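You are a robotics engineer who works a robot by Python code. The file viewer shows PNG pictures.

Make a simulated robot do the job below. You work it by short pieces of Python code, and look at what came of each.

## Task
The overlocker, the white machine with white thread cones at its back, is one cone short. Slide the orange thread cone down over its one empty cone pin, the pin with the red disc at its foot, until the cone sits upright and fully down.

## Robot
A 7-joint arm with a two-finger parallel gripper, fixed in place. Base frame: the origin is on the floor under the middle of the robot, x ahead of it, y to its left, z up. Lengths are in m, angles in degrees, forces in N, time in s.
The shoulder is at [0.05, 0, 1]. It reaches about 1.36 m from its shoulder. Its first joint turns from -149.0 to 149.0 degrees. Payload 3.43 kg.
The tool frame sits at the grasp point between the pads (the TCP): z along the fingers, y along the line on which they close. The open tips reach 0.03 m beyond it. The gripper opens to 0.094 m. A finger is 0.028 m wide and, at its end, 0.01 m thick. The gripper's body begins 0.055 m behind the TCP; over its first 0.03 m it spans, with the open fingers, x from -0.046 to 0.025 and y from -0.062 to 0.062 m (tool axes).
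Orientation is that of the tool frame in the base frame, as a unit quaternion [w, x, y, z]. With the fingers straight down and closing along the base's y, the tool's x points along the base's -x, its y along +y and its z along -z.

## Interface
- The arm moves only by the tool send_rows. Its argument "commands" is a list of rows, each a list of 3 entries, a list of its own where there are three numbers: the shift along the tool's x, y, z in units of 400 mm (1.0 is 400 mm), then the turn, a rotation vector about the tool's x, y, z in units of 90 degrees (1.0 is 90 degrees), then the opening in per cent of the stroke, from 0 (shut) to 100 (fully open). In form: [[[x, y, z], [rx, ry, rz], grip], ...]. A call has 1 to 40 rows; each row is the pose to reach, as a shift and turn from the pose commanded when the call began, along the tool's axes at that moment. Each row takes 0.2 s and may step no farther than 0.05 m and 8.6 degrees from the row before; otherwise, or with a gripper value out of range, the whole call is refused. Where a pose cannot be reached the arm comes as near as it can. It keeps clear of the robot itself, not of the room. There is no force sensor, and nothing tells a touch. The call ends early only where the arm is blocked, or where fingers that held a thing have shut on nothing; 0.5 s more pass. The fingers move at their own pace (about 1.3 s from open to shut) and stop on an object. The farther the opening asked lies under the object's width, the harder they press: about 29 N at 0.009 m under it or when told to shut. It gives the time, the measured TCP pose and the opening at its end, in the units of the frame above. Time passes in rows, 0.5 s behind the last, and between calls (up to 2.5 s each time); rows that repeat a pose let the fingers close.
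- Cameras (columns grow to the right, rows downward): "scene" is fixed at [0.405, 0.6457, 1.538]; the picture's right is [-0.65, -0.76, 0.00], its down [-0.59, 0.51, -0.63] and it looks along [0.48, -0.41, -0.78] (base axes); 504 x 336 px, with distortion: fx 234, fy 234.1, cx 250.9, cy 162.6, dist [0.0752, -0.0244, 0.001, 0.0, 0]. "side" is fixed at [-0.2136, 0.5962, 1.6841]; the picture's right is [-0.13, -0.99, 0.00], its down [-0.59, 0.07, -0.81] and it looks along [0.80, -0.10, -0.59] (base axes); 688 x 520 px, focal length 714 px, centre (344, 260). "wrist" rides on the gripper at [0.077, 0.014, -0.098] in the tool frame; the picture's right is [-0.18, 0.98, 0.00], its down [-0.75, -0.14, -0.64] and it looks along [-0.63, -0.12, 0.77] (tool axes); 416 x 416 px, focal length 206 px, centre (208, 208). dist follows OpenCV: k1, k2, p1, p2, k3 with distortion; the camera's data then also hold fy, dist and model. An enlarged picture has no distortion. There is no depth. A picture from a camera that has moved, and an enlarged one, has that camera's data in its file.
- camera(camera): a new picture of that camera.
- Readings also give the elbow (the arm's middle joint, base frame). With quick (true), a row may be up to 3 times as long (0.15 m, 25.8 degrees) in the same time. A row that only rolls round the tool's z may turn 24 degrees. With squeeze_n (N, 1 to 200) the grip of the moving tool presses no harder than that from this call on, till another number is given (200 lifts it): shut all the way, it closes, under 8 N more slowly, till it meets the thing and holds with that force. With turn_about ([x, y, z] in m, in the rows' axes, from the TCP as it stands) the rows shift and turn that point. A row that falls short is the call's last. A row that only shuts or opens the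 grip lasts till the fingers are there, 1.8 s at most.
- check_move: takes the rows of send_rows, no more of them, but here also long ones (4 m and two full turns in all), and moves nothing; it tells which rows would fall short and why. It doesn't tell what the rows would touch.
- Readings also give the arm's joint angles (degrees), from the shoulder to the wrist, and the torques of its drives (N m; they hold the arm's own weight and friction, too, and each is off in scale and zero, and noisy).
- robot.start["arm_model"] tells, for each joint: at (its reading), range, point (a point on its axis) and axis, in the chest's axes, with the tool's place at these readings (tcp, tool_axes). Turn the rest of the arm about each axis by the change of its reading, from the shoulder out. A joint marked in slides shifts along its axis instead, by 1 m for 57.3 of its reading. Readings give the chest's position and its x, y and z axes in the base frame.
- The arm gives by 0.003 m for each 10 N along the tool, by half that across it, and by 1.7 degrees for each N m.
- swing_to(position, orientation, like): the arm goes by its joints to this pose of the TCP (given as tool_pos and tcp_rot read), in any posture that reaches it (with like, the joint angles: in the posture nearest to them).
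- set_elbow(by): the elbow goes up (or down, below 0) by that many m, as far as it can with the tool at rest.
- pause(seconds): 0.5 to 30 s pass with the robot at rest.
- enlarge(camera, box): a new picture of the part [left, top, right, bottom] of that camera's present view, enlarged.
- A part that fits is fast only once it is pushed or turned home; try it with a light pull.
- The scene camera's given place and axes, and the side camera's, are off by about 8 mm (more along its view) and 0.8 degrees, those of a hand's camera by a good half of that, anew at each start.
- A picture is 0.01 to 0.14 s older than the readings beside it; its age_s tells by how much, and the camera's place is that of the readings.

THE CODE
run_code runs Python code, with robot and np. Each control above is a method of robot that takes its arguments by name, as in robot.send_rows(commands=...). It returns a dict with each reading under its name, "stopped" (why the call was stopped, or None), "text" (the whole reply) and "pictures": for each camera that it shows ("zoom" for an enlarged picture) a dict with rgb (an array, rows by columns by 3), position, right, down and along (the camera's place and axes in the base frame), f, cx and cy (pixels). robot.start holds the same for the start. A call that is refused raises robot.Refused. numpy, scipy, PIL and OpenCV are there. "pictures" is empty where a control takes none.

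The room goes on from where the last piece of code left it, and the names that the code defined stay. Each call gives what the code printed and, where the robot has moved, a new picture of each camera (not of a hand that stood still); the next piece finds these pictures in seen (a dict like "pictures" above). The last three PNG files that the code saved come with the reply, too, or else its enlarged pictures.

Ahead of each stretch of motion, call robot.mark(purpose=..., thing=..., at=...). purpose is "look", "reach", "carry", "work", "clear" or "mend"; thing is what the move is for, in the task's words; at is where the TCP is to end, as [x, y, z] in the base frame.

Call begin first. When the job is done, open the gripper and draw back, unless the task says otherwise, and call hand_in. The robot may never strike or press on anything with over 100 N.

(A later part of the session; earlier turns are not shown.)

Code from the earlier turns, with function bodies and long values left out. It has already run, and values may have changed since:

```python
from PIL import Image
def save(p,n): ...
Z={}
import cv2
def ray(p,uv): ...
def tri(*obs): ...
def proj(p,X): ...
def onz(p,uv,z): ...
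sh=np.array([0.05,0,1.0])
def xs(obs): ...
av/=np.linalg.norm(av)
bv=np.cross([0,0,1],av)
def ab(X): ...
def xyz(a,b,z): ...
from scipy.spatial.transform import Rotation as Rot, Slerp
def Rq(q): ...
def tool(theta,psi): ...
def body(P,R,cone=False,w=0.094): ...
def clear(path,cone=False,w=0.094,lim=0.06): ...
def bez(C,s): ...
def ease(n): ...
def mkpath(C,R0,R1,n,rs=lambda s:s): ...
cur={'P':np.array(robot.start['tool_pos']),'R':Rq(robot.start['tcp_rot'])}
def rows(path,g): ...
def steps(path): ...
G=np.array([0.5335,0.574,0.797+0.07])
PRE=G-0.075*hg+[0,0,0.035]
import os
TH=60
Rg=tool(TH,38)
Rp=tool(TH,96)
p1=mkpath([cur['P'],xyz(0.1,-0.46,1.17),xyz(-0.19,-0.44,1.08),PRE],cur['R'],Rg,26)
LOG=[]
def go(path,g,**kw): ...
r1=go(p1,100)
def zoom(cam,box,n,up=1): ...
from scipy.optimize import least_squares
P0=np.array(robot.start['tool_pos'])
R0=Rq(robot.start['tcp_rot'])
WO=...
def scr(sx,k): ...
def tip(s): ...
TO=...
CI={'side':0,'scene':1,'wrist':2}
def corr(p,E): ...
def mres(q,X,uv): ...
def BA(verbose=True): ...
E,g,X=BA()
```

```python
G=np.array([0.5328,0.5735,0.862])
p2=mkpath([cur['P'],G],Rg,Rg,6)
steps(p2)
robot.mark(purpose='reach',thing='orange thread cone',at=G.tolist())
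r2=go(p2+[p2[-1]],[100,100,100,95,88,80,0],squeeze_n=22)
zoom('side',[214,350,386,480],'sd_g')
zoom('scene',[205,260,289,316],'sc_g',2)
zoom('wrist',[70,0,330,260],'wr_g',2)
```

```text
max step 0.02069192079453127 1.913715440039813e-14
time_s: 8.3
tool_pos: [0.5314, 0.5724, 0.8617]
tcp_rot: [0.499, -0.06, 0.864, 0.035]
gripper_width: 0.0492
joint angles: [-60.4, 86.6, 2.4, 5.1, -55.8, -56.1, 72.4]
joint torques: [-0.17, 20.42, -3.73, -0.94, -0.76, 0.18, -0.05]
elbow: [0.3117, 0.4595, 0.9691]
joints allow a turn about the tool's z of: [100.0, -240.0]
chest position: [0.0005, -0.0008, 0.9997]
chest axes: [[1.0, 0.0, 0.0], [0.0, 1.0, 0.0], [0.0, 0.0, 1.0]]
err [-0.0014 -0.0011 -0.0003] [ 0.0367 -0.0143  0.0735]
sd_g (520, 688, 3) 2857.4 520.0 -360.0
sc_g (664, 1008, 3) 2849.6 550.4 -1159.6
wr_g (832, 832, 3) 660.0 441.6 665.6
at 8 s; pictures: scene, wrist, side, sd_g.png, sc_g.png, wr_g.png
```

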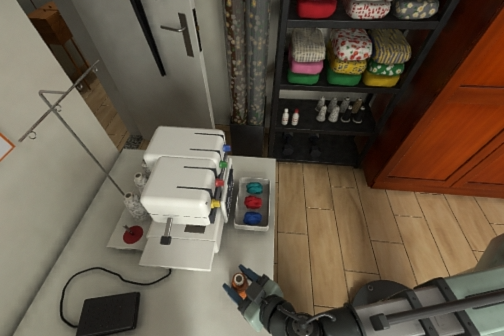

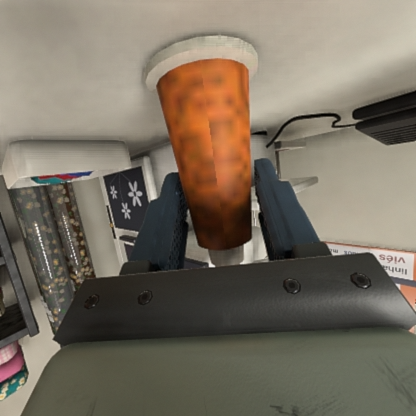

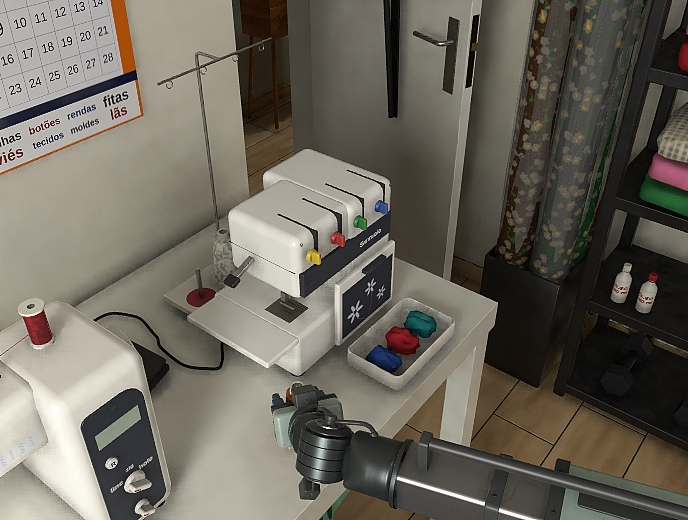

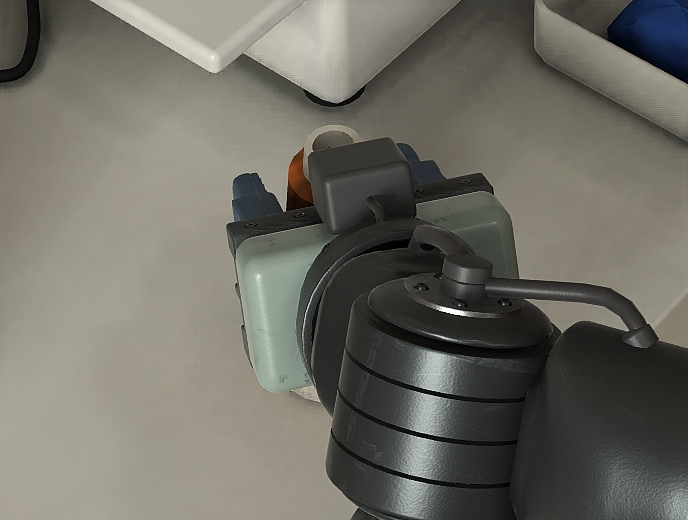

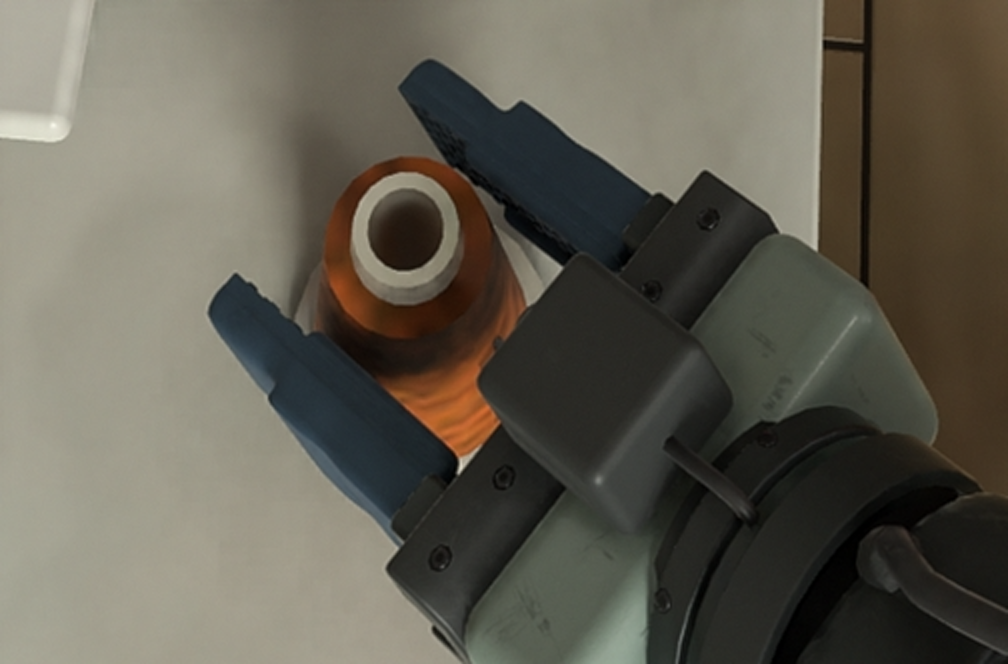

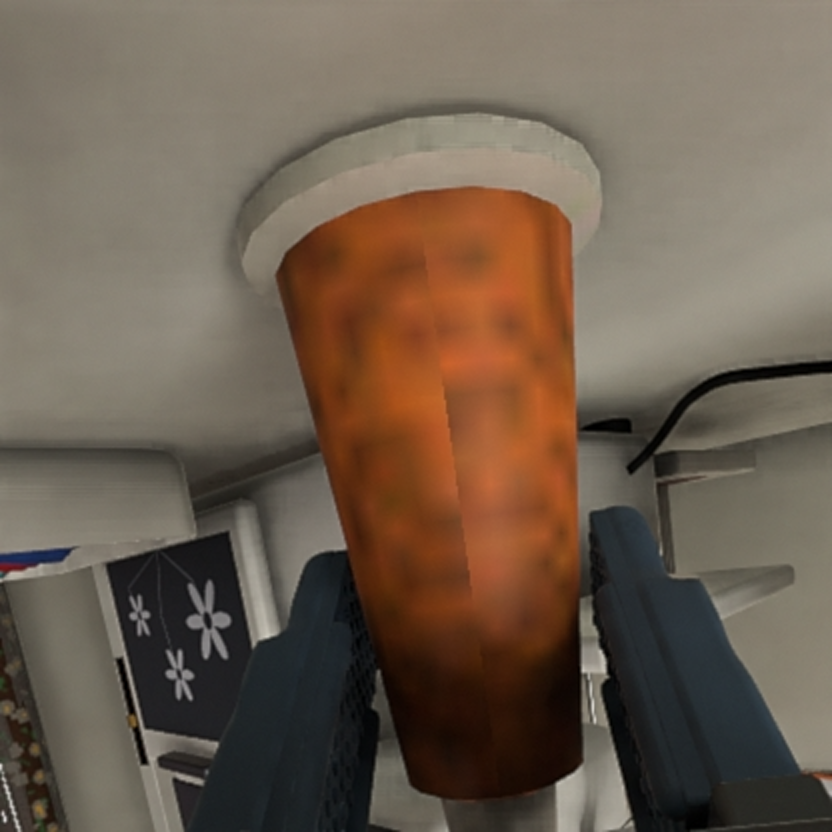

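```python
r=robot.camera(camera='wrist');print(r['text'])
zoom('wrist',[150,140,290,280],'wr_g2',2)
zoom('scene',[205,260,289,316],'sc_g2',2)
for k,uv in enumerate([(440,558),(503,478),(651,291),(708,218)]): TO.append((scr(-1,k),'sc_g',uv,0.001))
for k,uv in [(0,(252,226)),(1,(301,214)),(3,(466,183))]: TO.append((scr(-1,k),'sd_g',uv,0.001))
E,g,X=BA(False);print(E,g)
for k in ('cone_top','cone_base','pin_top','pin_base'): print(k,X[k])
print(proj(corr(Z['sc_g'],E),X['cone_top']),proj(corr(Z['sd_g'],E),X['cone_top']),proj(corr(Z['wr_g'],E),X['cone_base']))
```

```text
taken
wr_g2 (832, 832, 3) 1225.8 344.6 404.2
sc_g2 (664, 1008, 3) 2849.6 550.4 -1159.6
[[-0.0045  0.0025  0.0037 -0.004   0.0047  0.0029]
 [ 0.0006  0.0015 -0.002  -0.006   0.0047  0.0069]
 [ 0.0037 -0.0063  0.0011  0.0071 -0.0051 -0.0003]] [ 0.0234  0.0218  0.0395 -0.0665  0.0524  0.0303]
cone_top [0.5327 0.573  0.8982]
cone_base [0.5324 0.5731 0.7891]
pin_top [0.8566 0.7343 0.8902]
pin_base [0.8566 0.7343 0.8218]
[405.6379 230.7818] [332.3685 145.0798] [426.6761 244.6935]
at 8 s; pictures: wr_g2.png, sc_g2.png
```

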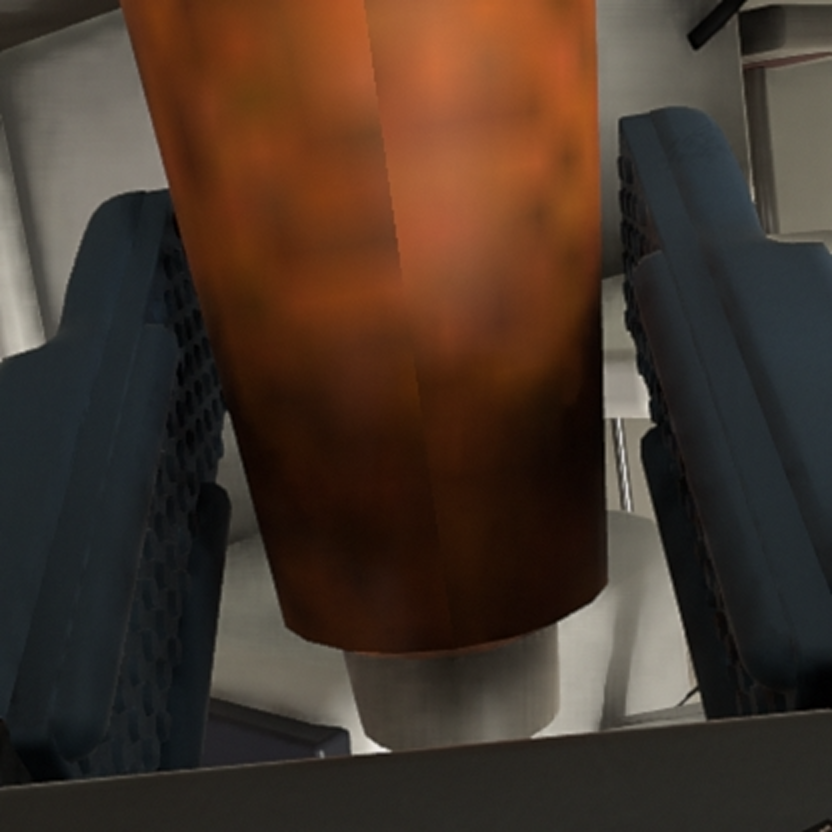

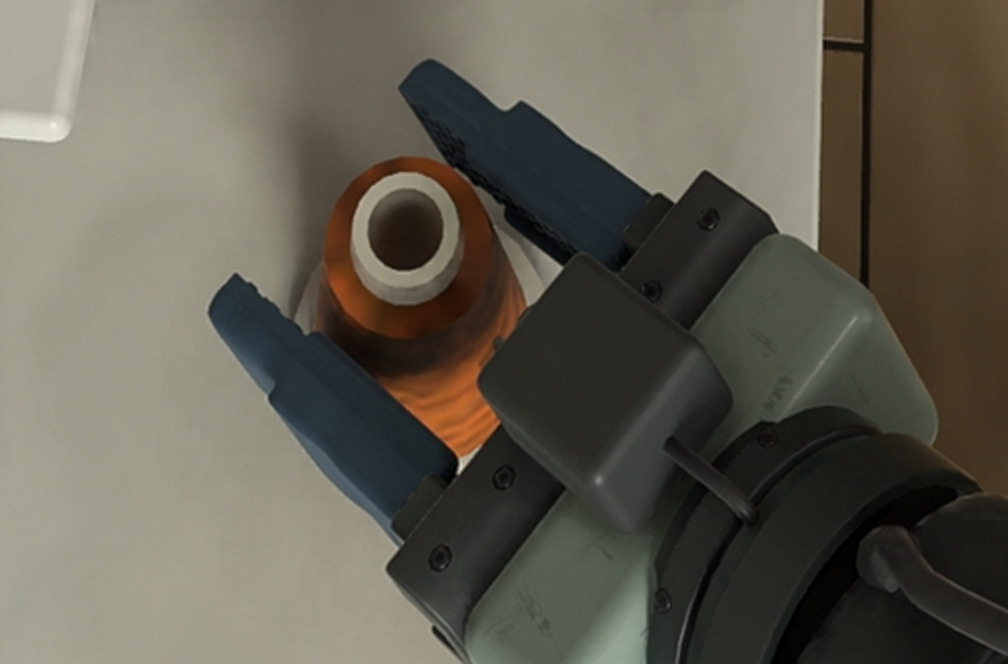

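```python
Pm=np.array(r2['tool_pos']);Rm=Rq(r2['tcp_rot'])
cb=Rm.inv().apply(X['cone_base']-Pm);print(cb)
HOV=X['pin_top']+[0,0,0.014]-Rp.apply(cb);SEAT=X['pin_base']-Rp.apply(cb);print(HOV,SEAT)
def sm(t): t=np.clip(t,0,1);return t*t*(3-2*t)
p3=mkpath([G,G+[0,0,0.17],xyz(-0.14,-0.30,1.10),xyz(-0.17,-0.10,1.12),xyz(-0.11,0.02,1.09),HOV+[0,0,0.07],HOV],Rg,Rp,26,rs=lambda s:sm((s-0.42)/0.55))
steps(p3);clear(p3,cone=True,w=0.05)
for P,R in p3: print(ab(P),ab(P-0.2*R.as_matrix()[:,2]))
print(robot.check_move(commands=rows(p3,0))['text'])
```

```text
[0.0623 0.0005 0.0373]
[0.8555 0.7348 0.9767] [0.8555 0.7349 0.8944]
max step 0.035180023613171144 8.627858725271695
wrist dist 0.632 1.117
[(('cone', 'table'), (-0.018, 0)), (('cone', 'knob'), (0.012, 13)), (('cone', 'white'), (0.016, 24)), (('finger', 'white'), (0.019, 25)), (('cam', 'table'), (0.022, 0)), (('cam', 'wheel'), (0.027, 14)), (('wrist', 'm2'), (0.029, 16)), (('wrist', 'spool2'), (0.03, 15)), (('finger', 'head'), (0.031, 17)), (('finger', 'bed'), (0.036, 3)), (('cone', 'bed'), (0.037, 6)), (('finger', 'knob'), (0.037, 12)), (('finger', 'table'), (0.038, 0)), (('boom', 'knob'), (0.038, 25)), (('wrist', 'wheel'), (0.039, 16)), (('body', 'head'), (0.041, 25)), (('boom', 'm2'), (0.043, 15)), (('boom', 'wheel'), (0.043, 16)), (('cone', 'head'), (0.048, 16)), (('body', 'wheel'), (0.05, 11)), (('boom', 'spool2'), (0.052, 15)), (('flange', 'wheel'), (0.056, 15)), (('cam', 'm2'), (0.057, 14))]
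[-0.1225 -0.3395  0.8644] [-0.2291 -0.4759  0.9644]
[-0.1225 -0.3394  0.8714] [-0.2291 -0.4759  0.9714]
[-0.1226 -0.3392  0.8827] [-0.2292 -0.4757  0.9827]
[-0.1228 -0.3385  0.8981] [-0.2295 -0.475   0.9981]
[-0.1233 -0.3369  0.9172] [-0.23   -0.4734  1.0172]
[-0.1243 -0.3337  0.9396] [-0.2309 -0.4702  1.0396]
[-0.1258 -0.3277  0.9645] [-0.2325 -0.4642  1.0645]
[-0.128  -0.3172  0.9907] [-0.2347 -0.4537  1.0907]
[-0.1308 -0.3009  1.0164] [-0.2374 -0.4374  1.1164]
[-0.1334 -0.2782  1.0393] [-0.24   -0.4147  1.1393]
[-0.1352 -0.2501  1.0579] [-0.2418 -0.3866  1.1579]
[-0.1354 -0.2182  1.0717] [-0.2426 -0.3543  1.1717]
[-0.1334 -0.1843  1.0809] [-0.2478 -0.3144  1.1809]
[-0.1287 -0.1498  1.0859] [-0.2558 -0.2675  1.1859]
[-0.1209 -0.116   1.087 ] [-0.2628 -0.2154  1.187 ]
[-0.1097 -0.0843  1.0845] [-0.2649 -0.1612  1.1845]
[-0.0952 -0.056   1.0783] [-0.2601 -0.109   1.1783]
[-0.0777 -0.0328  1.0688] [-0.2482 -0.0632  1.1688]
[-0.0588 -0.016   1.0563] [-0.2316 -0.0274  1.1563]
[-0.0405 -0.0056  1.0417] [-0.2137 -0.0028  1.1417]
[-0.0249 -0.0005  1.0262] [-0.1977  0.0114  1.1262]
[-0.0135  0.0012  1.0109] [-0.1859  0.0178  1.1109]
[-0.0067  0.0013  0.997 ] [-0.179   0.0194  1.097 ]
[-0.0038  0.0011  0.9861] [-0.1761  0.0192  1.0861]
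[-0.0031  0.001   0.9791] [-0.1753  0.0191  1.0791]
[-0.003   0.001   0.9767] [-0.1753  0.0191  1.0767]
every row is in reach
at 8 s; pictures: scene, wrist, side
```

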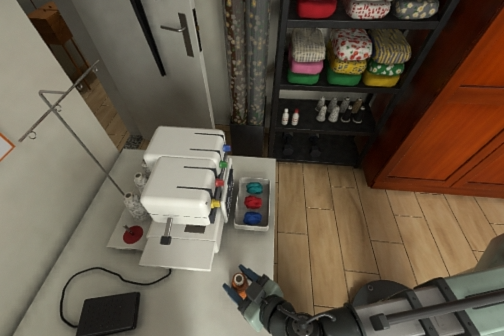

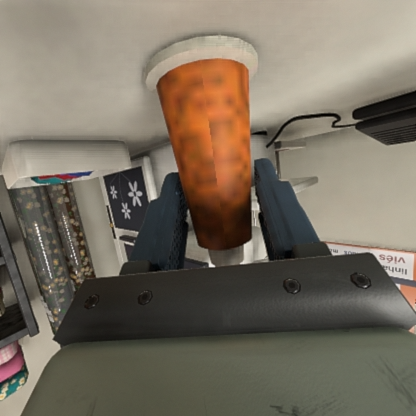

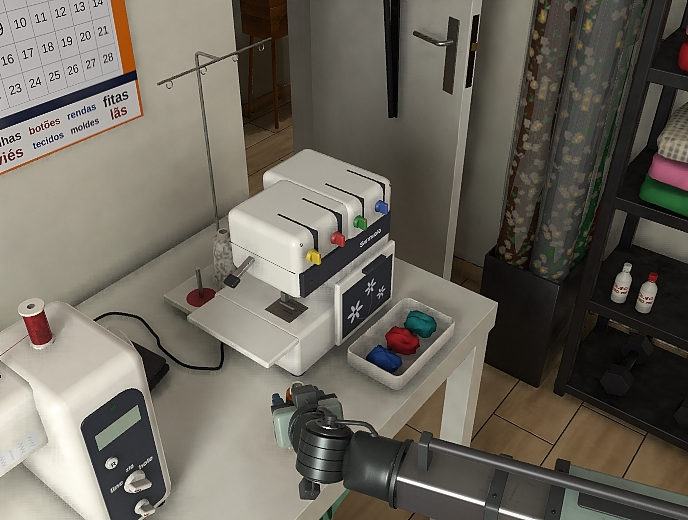

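```python
_body=body
def body(P,R,cone=False,w=0.094):
    L,n=_body(P,R,cone,w);M=R.as_matrix();W=P-0.2*M[:,2];d=(W-sh)/n;ax=np.cross(d,M[:,2]);ax/=np.linalg.norm(ax)
    for s in(-1,1): L+= [('housing',W+s*0.03*ax,0.045),('housing',W+s*0.07*ax,0.015)]
    return L,n
p3=mkpath([G,G+[0,0,0.20],xyz(-0.13,-0.31,1.14),xyz(-0.17,-0.07,1.16),xyz(-0.11,0.05,1.11),HOV+[0,0,0.09],HOV],Rg,Rp,30,rs=lambda s:sm((s-0.48)/0.49))
steps(p3);clear(p3,cone=True,w=0.05)
for P,R in p3[10:]: print(ab(P),ab(P-0.2*R.as_matrix()[:,2]))
```

```text
max step 0.03345614323004622 8.15429028056331
wrist dist 0.632 1.119
[(('cone', 'table'), (-0.018, 0)), (('cone', 'white'), (0.016, 27)), (('finger', 'white'), (0.019, 29)), (('cam', 'table'), (0.021, 0)), (('housing', 'm2'), (0.025, 19)), (('cone', 'knob'), (0.028, 14)), (('housing', 'spool2'), (0.031, 18)), (('cam', 'wheel'), (0.035, 17)), (('finger', 'bed'), (0.036, 4)), (('finger', 'table'), (0.038, 0)), (('finger', 'head'), (0.038, 18)), (('boom', 'knob'), (0.038, 29)), (('cone', 'bed'), (0.04, 6)), (('body', 'head'), (0.041, 29)), (('wrist', 'spool2'), (0.043, 18)), (('housing', 'wheel'), (0.047, 19)), (('wrist', 'm2'), (0.051, 19)), (('cone', 'head'), (0.055, 18)), (('boom', 'wheel'), (0.059, 20))]
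[-0.1288 -0.2946  1.0495] [-0.2354 -0.4311  1.1495]
[-0.1306 -0.2722  1.0715] [-0.2373 -0.4087  1.1715]
[-0.1319 -0.2451  1.0893] [-0.2386 -0.3816  1.1893]
[-0.1322 -0.2148  1.1026] [-0.2389 -0.3513  1.2026]
[-0.131  -0.1826  1.1117] [-0.2383 -0.3186  1.2117]
[-0.1279 -0.1497  1.1168] [-0.2423 -0.2798  1.2168]
[-0.1225 -0.1171  1.1181] [-0.2491 -0.2353  1.2181]
[-0.1145 -0.0857  1.1159] [-0.2551 -0.1868  1.2159]
[-0.1033 -0.0569  1.1099] [-0.2569 -0.137   1.2099]
[-0.089  -0.0322  1.1003] [-0.2524 -0.0897  1.2003]
[-0.0721 -0.0135  1.0872] [-0.2415 -0.0492  1.1872]
[-0.0542 -0.0017  1.0715] [-0.2266 -0.0185  1.1715]
[-0.0377  0.0038  1.0545] [-0.2109  0.0018  1.1545]
[-0.0241  0.005   1.0374] [-0.1971  0.0134  1.1374]
[-0.0142  0.0041  1.021 ] [-0.1868  0.0188  1.121 ]
[-0.0079  0.0027  1.0062] [-0.1802  0.0202  1.1062]
[-0.0046  0.0016  0.9938] [-0.1769  0.0197  1.0938]
[-0.0033  0.0011  0.9845] [-0.1756  0.0192  1.0845]
[-0.003   0.001   0.9787] [-0.1753  0.0191  1.0787]
[-0.003   0.001   0.9767] [-0.1753  0.0191  1.0767]
at 8 s; pictures: none, as the robot has not moved
```

```python
robot.mark(purpose='carry',thing='orange thread cone',at=HOV.tolist())
r3=go(p3,0)
zoom('side',[130,190,290,320],'sd_h')
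zoom('scene',[70,185,175,255],'sc_h',2)
zoom('wrist',[70,0,330,260],'wr_h',2)
```

```text
time_s: 14.7
tool_pos: [0.8548, 0.7332, 0.9761]
tcp_rot: [0.454, 0.366, 0.784, -0.211]
gripper_width: 0.0492
joint angles: [-51.3, 93.9, 16.4, 18.7, -60.3, -101.7, 92.3]
joint torques: [-0.08, 35.13, 1.54, 2.66, -1.03, -0.08, -0.08]
elbow: [0.6824, 0.7897, 1.0692]
joints allow a turn about the tool's z of: [80.0, -260.0]
chest position: [0.0005, -0.0008, 0.9997]
chest axes: [[1.0, 0.0, 0.0], [0.0, 1.0, 0.0], [0.0, 0.0, 1.0]]
err [-0.0007 -0.0016 -0.0006] [-0.0292 -0.1351  0.1079]
sd_h (520, 688, 3) 2857.4 880.0 280.0
sc_h (664, 1008, 3) 2244.6 1699.6 -206.6
wr_h (832, 832, 3) 660.0 441.6 665.6
at 15 s; pictures: scene, wrist, side, sd_h.png, sc_h.png, wr_h.png
```

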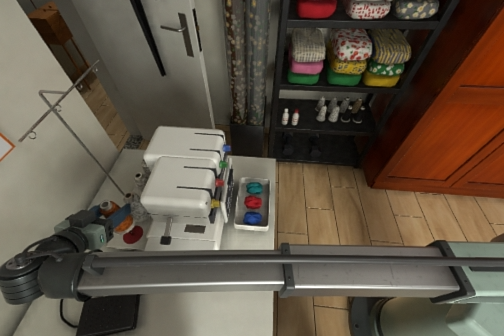

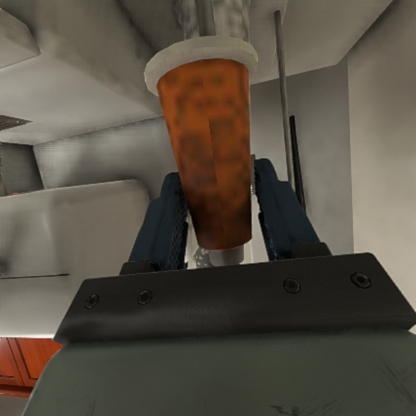

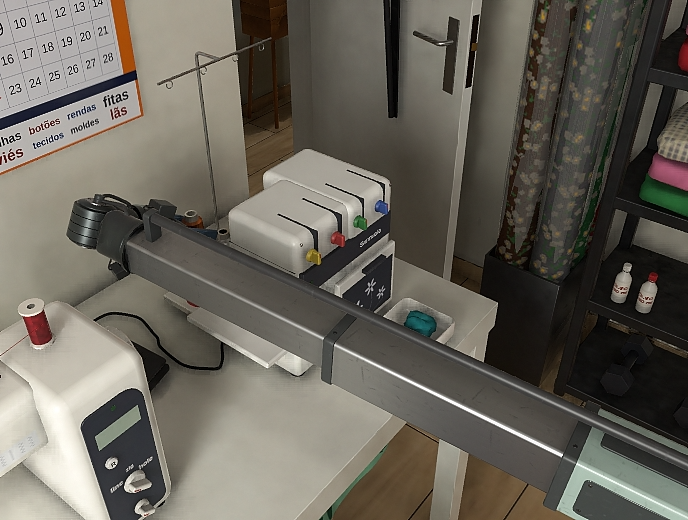

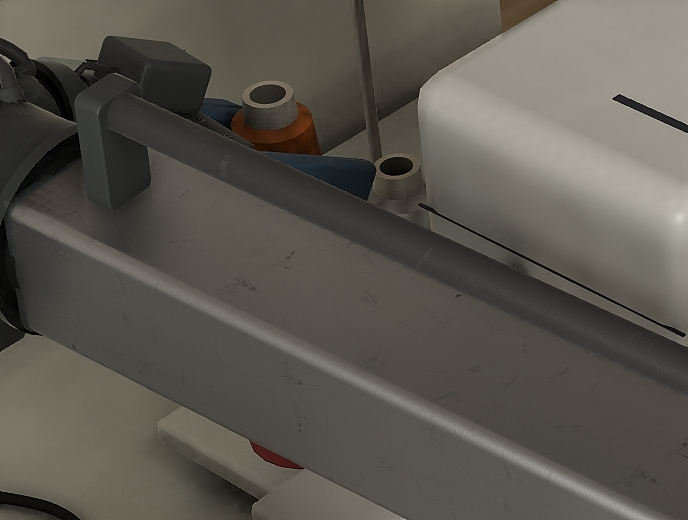

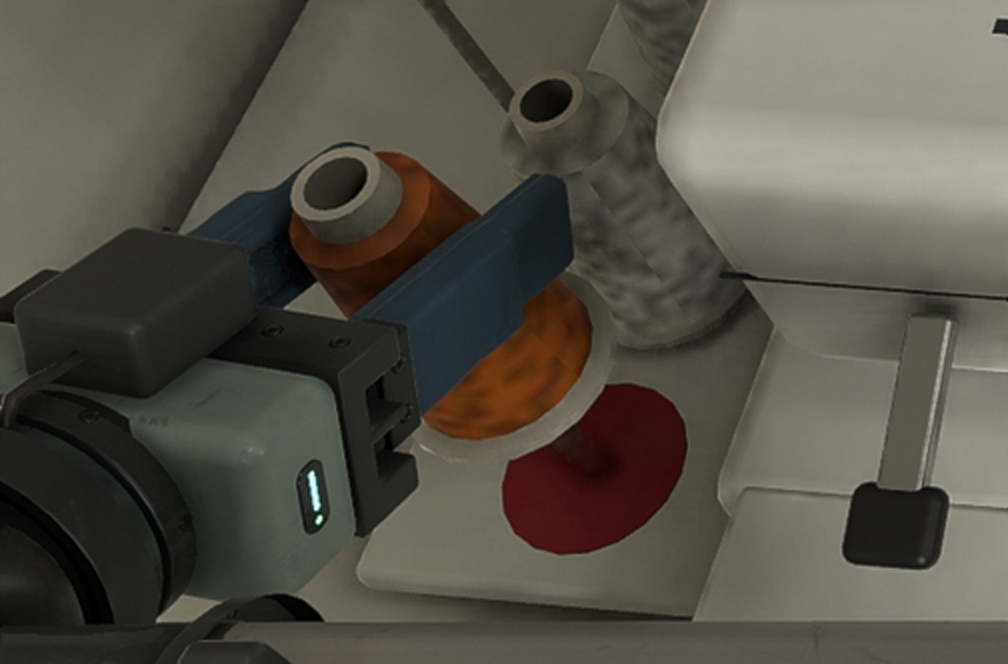

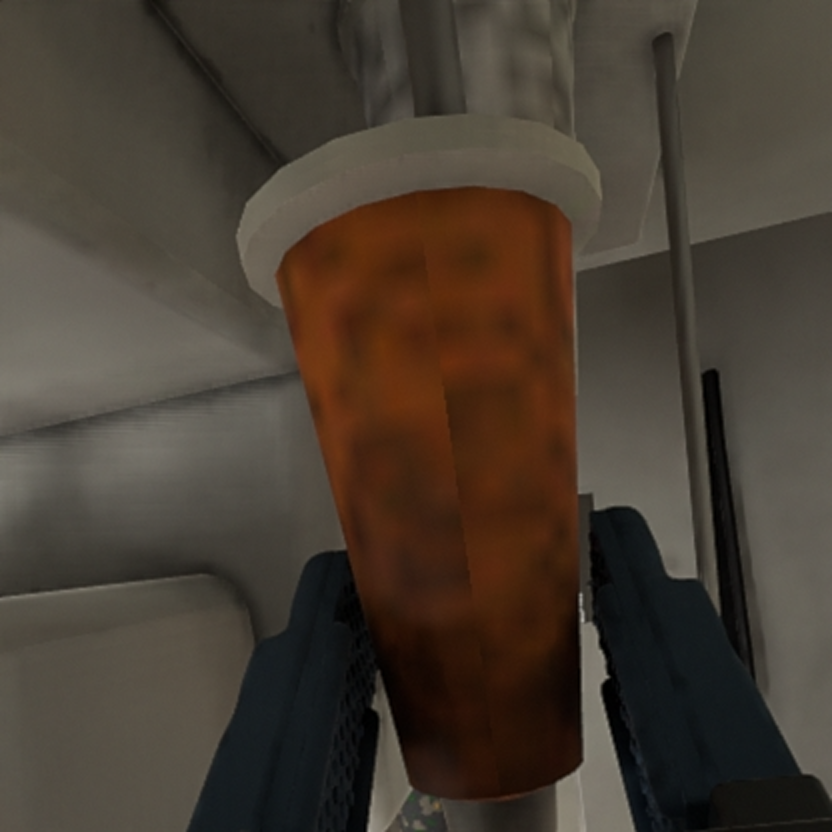

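```python
C=lambda n:corr(Z[n],E)
Pm=np.array(r3['tool_pos']);Rm=Rq(r3['tcp_rot'])
ct,res=tri((C('sd_h'),(267.5,94)),(C('sc_h'),(335,183)));print('cone top',ab(ct),res)
print('pred bottom',ab(Pm+Rm.apply(cb)),'pin',ab(X['pin_top']))
print('white',ab(tri((C('sd_h'),(396,166)),(C('sc_h'),(546,100)))[0]),ab(X['white1_top']))
print('pin fixed only',ab(tri((C('sd_pin'),(260.5,255)),(C('sc_pin'),(193,220)))[0]),ab(tri((C('sd_pin'),(275.5,360)),(C('sc_pin'),(226,255)))[0]))
q=C('wr_h')
for uv in [(426,0),(440,112),(426,245),(497,780)]:
    o,d=ray(q,uv);t=((X['pin_top']-o)@av)/(d@av);print(uv,ab(o+t*d))
def circ(c,r,n=60): 
    t=np.linspace(0,2*np.pi,n);return np.array(c)+r*np.c_[np.cos(t),np.sin(t),0*t]
def overlay(n,cs,out):
    im=np.clip(np.asarray(Z[n]['rgb']).astype(float)*1.5,0,255).astype(np.uint8).copy();q=C(n)
    for c,r,col in cs:
        for Xp in circ(c,r):
            u=proj(q,Xp);cv2.circle(im,(int(round(u[0])),int(round(u[1]))),1,col,-1)
    Image.fromarray(im).save(out)
def fitc(n,uvs,z):
    Q=np.array([onz(C(n),uv,z)[:2] for uv in uvs]);s=least_squares(lambda x:np.linalg.norm(Q-x[:2],axis=1)-x[2],np.r_[Q.mean(0),0.03]);return ab([*s.x[:2],z]),s.x[2],np.abs(s.fun).max()
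print('disc',fitc('sc_h',[(503,490),(513,528),(560,554),(620,540),(670,497),(686,447),(675,405),(630,383)],X['pin_base'][2]))
print('thread bottom',fitc('sc_h',[(428,423),(470,439),(520,431),(565,395),(589,350),(590,315),(565,282)],ct[2]-0.104))
overlay('sc_h',[(ct,0.011,(0,255,0)),(ct-[0,0,0.11],0.031,(0,255,0)),(X['pin_base'],0.031,(0,255,255)),(X['pin_top'],0.004,(0,255,255))],'o1.png')
zoom('wrist',[135,0,275,140],'wr_h2',2)
```

```text
cone top [-0.0022 -0.0029  1.0124] [np.float64(0.00015461929299695153), np.float64(0.00015461929299678256)]
pred bottom [-0.0011 -0.0002  0.9035] pin [-0.0019  0.0013  0.8902]
white [0.0701 0.0014 0.9337] [0.0704 0.0016 0.9336]
pin fixed only [-0.0013  0.002   0.8892] [-0.0027  0.0005  0.8233]
(426, 0) [-0.0019  0.0075  0.8684]
(440, 112) [-0.0019  0.0072  0.8843]
(426, 245) [-0.0019  0.0017  0.9031]
(497, 780) [-0.0019  0.      0.9995]
disc (array([-0.0017,  0.001 ,  0.8218]), np.float64(0.02890103506657259), np.float64(0.000456178596422864))
thread bottom (array([-0.0025, -0.004 ,  0.9084]), np.float64(0.02592077175359637), np.float64(0.0008854277410944647))
wr_h2 (832, 832, 3) 1225.8 433.8 1236.2
at 15 s; pictures: o1.png, wr_h2.png
```

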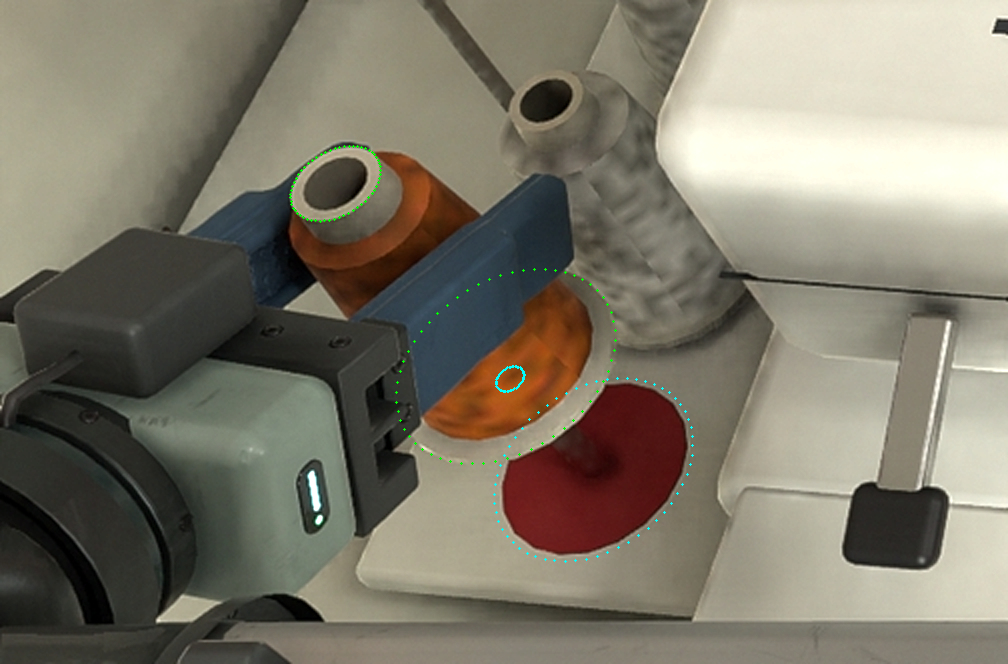

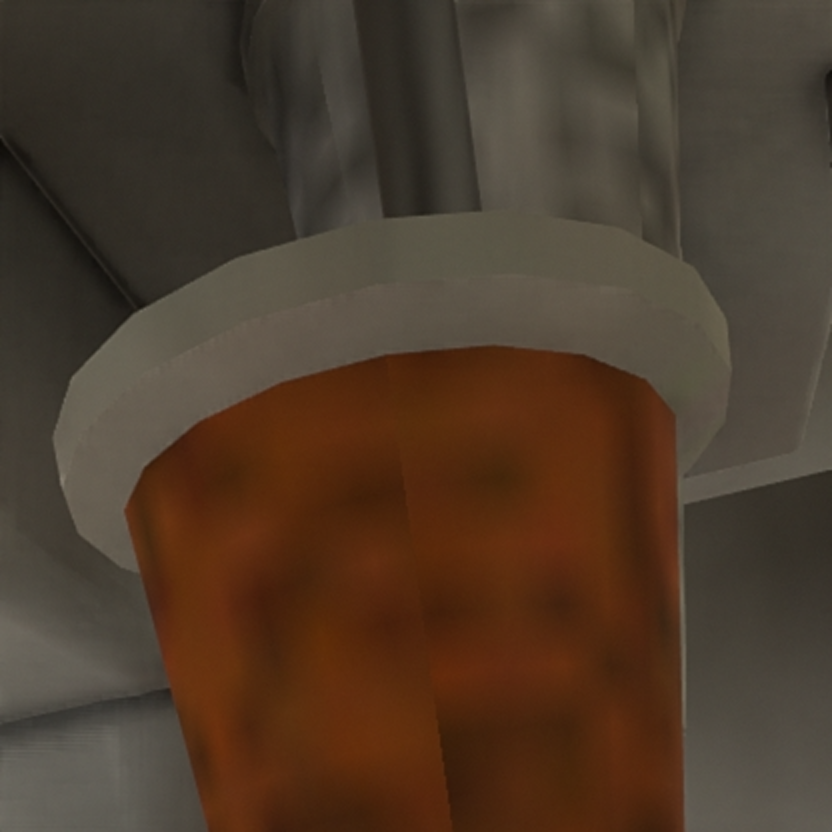

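```python
H2=cur['P']+0.005*bv+0.0003*av+[0,0,-0.008]
robot.mark(purpose='carry',thing='orange thread cone',at=H2.tolist())
r4=go(mkpath([cur['P'],H2],Rp,Rp,2),0)
zoom('side',[130,190,290,320],'sd_h3')
zoom('scene',[70,185,175,255],'sc_h3',2)
zoom('wrist',[135,0,275,140],'wr_h3',2)
```

```text
time_s: 15.4
tool_pos: [0.8589, 0.7368, 0.9689]
tcp_rot: [0.453, 0.367, 0.785, -0.212]
gripper_width: 0.0492
joint angles: [-51.3, 93.5, 16.6, 18.8, -60.2, -101.5, 92.6]
joint torques: [-0.17, 37.15, 1.45, 2.72, -1.24, -0.04, 0.02]
elbow: [0.6874, 0.7917, 1.0625]
joints allow a turn about the tool's z of: [80.0, -260.0]
chest position: [0.0005, -0.0008, 0.9997]
chest axes: [[1.0, 0.0, -0.0001], [0.0, 1.0, -0.0001], [0.0001, 0.0001, 1.0]]
err [-0.0003 -0.0014  0.0002] [-0.0009  0.0245 -0.0162]
sd_h3 (520, 688, 3) 2857.4 880.0 280.0
sc_h3 (664, 1008, 3) 2244.6 1699.6 -206.6
wr_h3 (832, 832, 3) 1225.8 433.8 1236.2
at 15 s; pictures: scene, wrist, side, sd_h3.png, sc_h3.png, wr_h3.png
```

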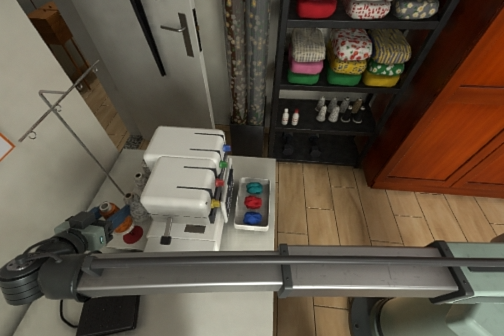

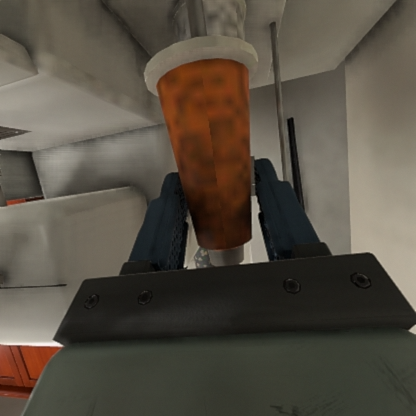

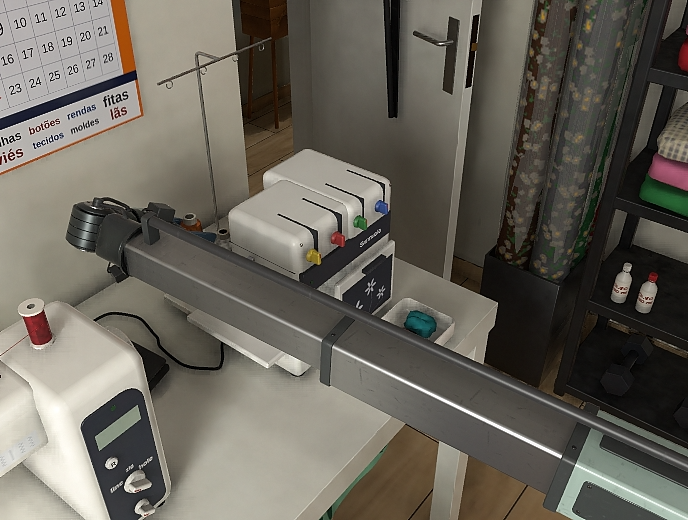

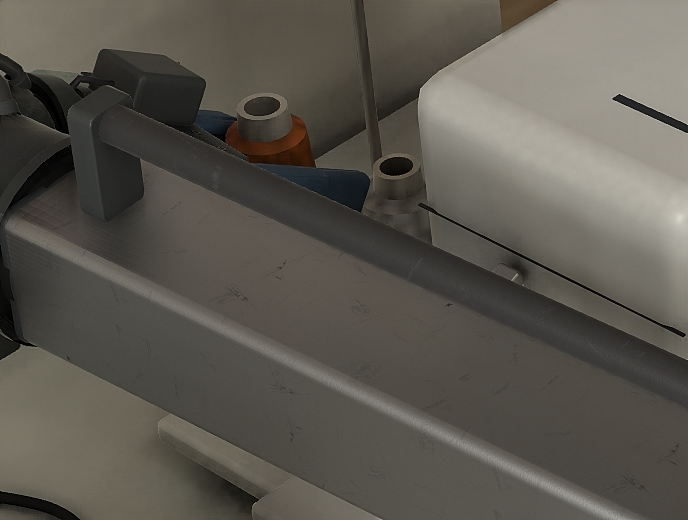

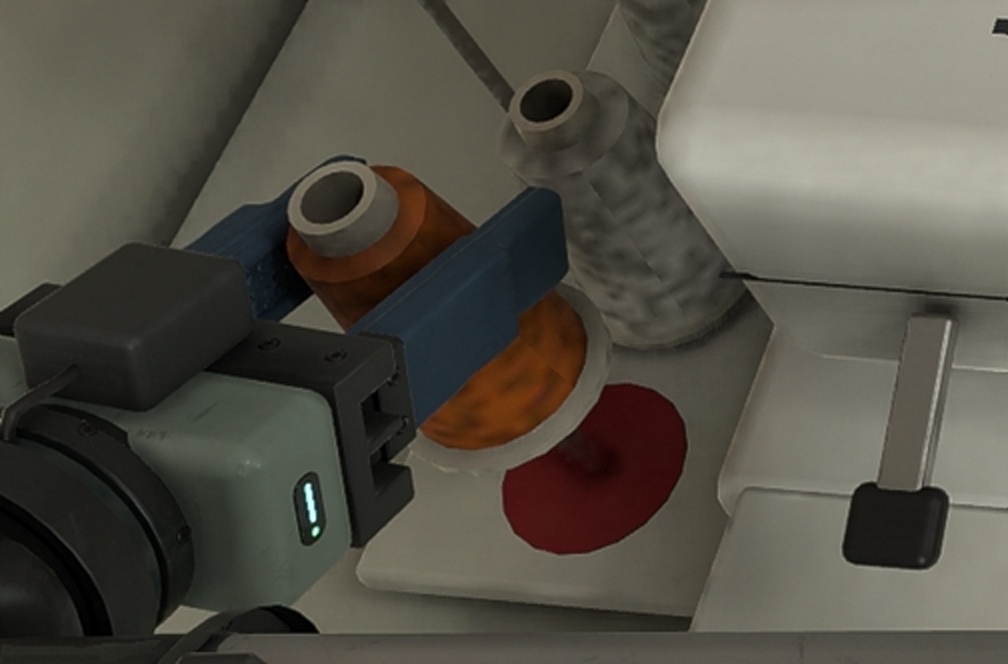

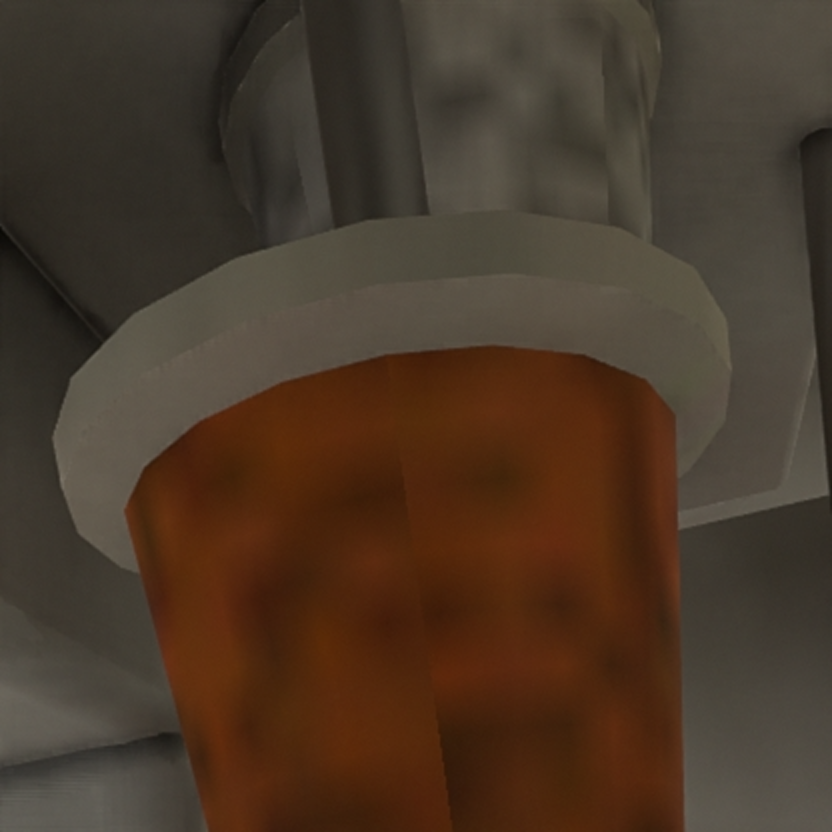

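```python
ct,res=tri((C('sd_h3'),(262,106)),(C('sc_h3'),(332,198)));off=ab(X['pin_top'])-ab(ct);print('cone top',ab(ct),res,off)
if np.linalg.norm(off[:2])<0.002:
    drop=ct[2]-0.1095-X['pin_base'][2];print('drop',drop)
    END=cur['P']+0.0003*bv+[0,0,-drop-0.0015]
    robot.mark(purpose='carry',thing='orange thread cone down over the empty cone pin',at=END.tolist())
    r5=go(mkpath([cur['P'],END],Rp,Rp,11),0)
    zoom('side',[130,190,290,320],'sd_s')
    zoom('scene',[70,185,175,255],'sc_s',2)
    zoom('wrist',[135,0,275,140],'wr_s',2)
```

```text
cone top [-0.0028  0.0012  1.0049] [np.float64(0.0001494453804796001), np.float64(0.00014944538047951392)] [ 0.001   0.0001 -0.1147]
drop 0.07353069755220365
time_s: 17.9
tool_pos: [0.8592, 0.7373, 0.8957]
tcp_rot: [0.455, 0.366, 0.784, -0.212]
gripper_width: 0.049
joint angles: [-51.3, 89.8, 16.5, 18.7, -59.7, -99.6, 95.9]
joint torques: [-1.53, 26.81, -1.87, 1.2, 0.16, 0.02, -0.09]
elbow: [0.6846, 0.7898, 0.996]
joints allow a turn about the tool's z of: [70.0, -260.0]
chest position: [0.0003, -0.0009, 0.9997]
chest axes: [[1.0, 0.0, 0.0002], [0.0, 1.0, 0.0002], [-0.0002, -0.0002, 1.0]]
err [-0.0002 -0.0011  0.002 ] [-0.161  -0.1829  0.0802]
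sd_s (520, 688, 3) 2857.4 880.0 280.0
sc_s (664, 1008, 3) 2244.6 1699.6 -206.6
wr_s (832, 832, 3) 1225.8 433.8 1236.2
at 18 s; pictures: scene, wrist, side, sd_s.png, sc_s.png, wr_s.png
```

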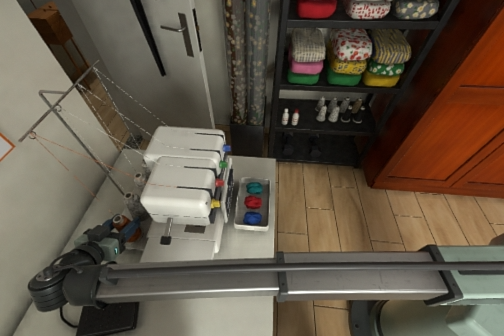

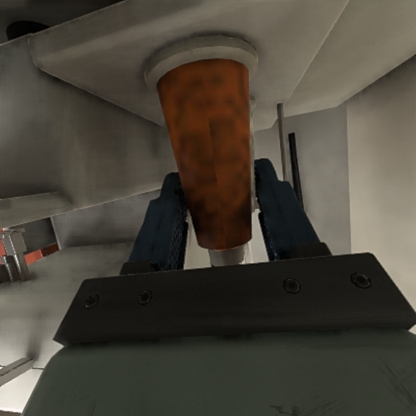

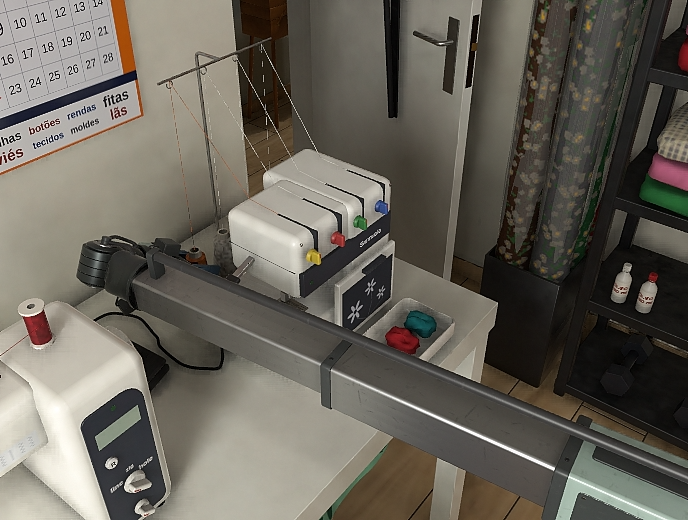

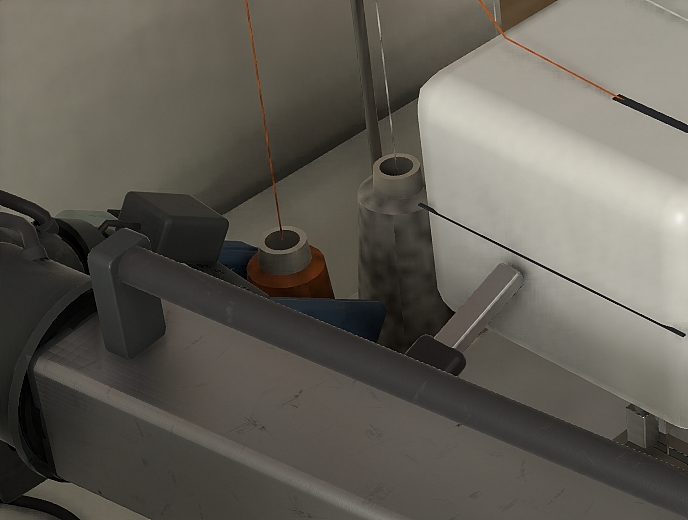

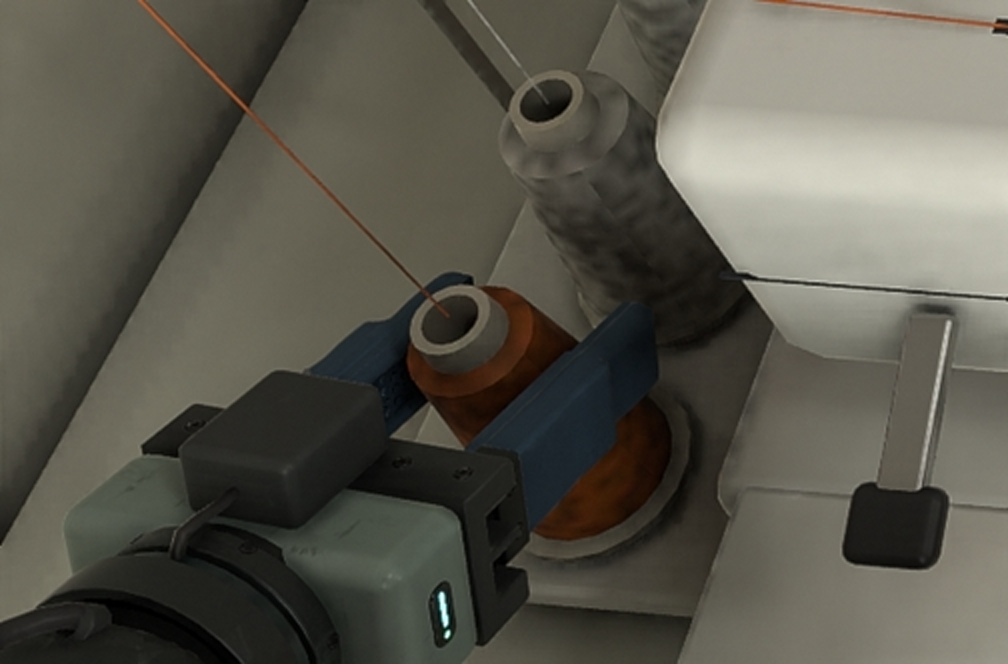

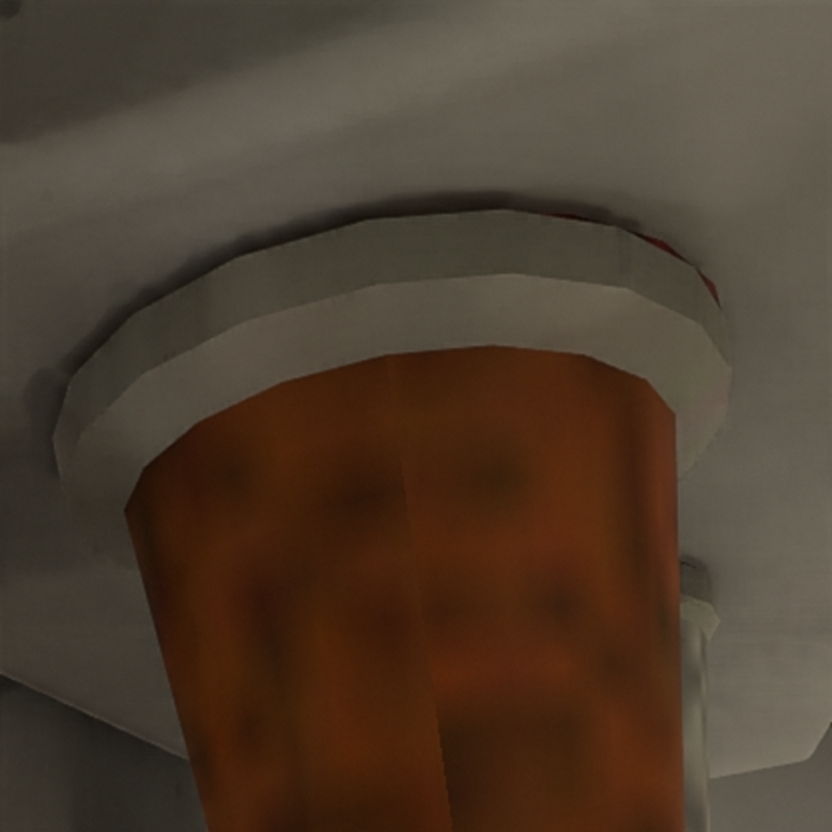

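```python
ct,res=tri((C('sd_s'),(282,240)),(C('sc_s'),(450,320)));print('cone top',ab(ct),'white',ab(X['white1_top']),'pin base',ab(X['pin_base']))
zt=Rp.as_matrix()[:,2]
OUT=xyz(-0.09,0.015,1.04)
p6=mkpath([cur['P'],cur['P']-0.08*zt,OUT],Rp,Rp,9)
steps(p6);clear(p6,w=0.08)
```

```text
cone top [-0.0033  0.0004  0.9334] white [0.0704 0.0016 0.9336] pin base [-0.0019  0.0014  0.8218]
max step 0.02992501894562277 0.0
wrist dist 1.118 1.145
[(('cam', 'pedal'), (0.009, 0)), (('finger', 'bed'), (0.014, 0)), (('boom', 'wheel'), (0.017, 6)), (('finger', 'white'), (0.02, 0)), (('body', 'bed'), (0.026, 0)), (('boom', 'knob'), (0.029, 0)), (('boom', 'm2'), (0.038, 8)), (('body', 'head'), (0.049, 0)), (('cam', 'table'), (0.054, 0)), (('finger', 'head'), (0.054, 4))]
at 18 s; pictures: none, as the robot has not moved
```

```python
OUT=xyz(-0.072,0.015,1.07)
p6=mkpath([cur['P'],xyz(-0.052,0.012,0.95),OUT],Rp,Rp,9)
steps(p6);clear(p6,w=0.075)
robot.mark(purpose='clear',thing='orange thread cone',at=OUT.tolist())
r6=go([(cur['P'],cur['R'])]+p6,[80]*5+[90]+[100]*4)
zoom('side',[130,190,290,320],'sd_e')
zoom('scene',[70,185,175,255],'sc_e',2)
zoom('scene',[0,40,260,260],'sc_e2',2)
```

```text
max step 0.0325853867988758 0.0
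wrist dist 1.117 1.147
[(('cam', 'pedal'), (0.011, 0)), (('finger', 'bed'), (0.017, 0)), (('finger', 'white'), (0.019, 0)), (('body', 'bed'), (0.027, 0)), (('boom', 'knob'), (0.028, 0)), (('boom', 'wheel'), (0.037, 5)), (('body', 'head'), (0.048, 0)), (('finger', 'head'), (0.049, 3)), (('cam', 'table'), (0.055, 0)), (('boom', 'm2'), (0.058, 7))]
time_s: 21.0
tool_pos: [0.8173, 0.7911, 1.0699]
tcp_rot: [0.451, 0.366, 0.787, -0.209]
gripper_width: 0.0938
joint angles: [-54.7, 98.6, 17.6, 19.4, -60.8, -106.8, 89.8]
joint torques: [-0.21, 35.7, 4.14, 4.98, -0.91, -0.12, 0.0]
elbow: [0.6484, 0.842, 1.1563]
joints allow a turn about the tool's z of: [80.0, -80.0]
chest position: [0.0005, -0.0008, 0.9997]
chest axes: [[1.0, 0.0, 0.0], [0.0, 1.0, 0.0], [0.0, 0.0, 1.0]]
err [ 0.0016 -0.0018 -0.0001] [0.3494 0.2063 0.2649]
sd_e (520, 688, 3) 2857.4 880.0 280.0
sc_e (664, 1008, 3) 2244.6 1699.6 -206.6
sc_e2 (664, 1008, 3) 717.0 788.6 369.0
at 21 s; pictures: scene, wrist, side, sd_e.png, sc_e.png, sc_e2.png
```

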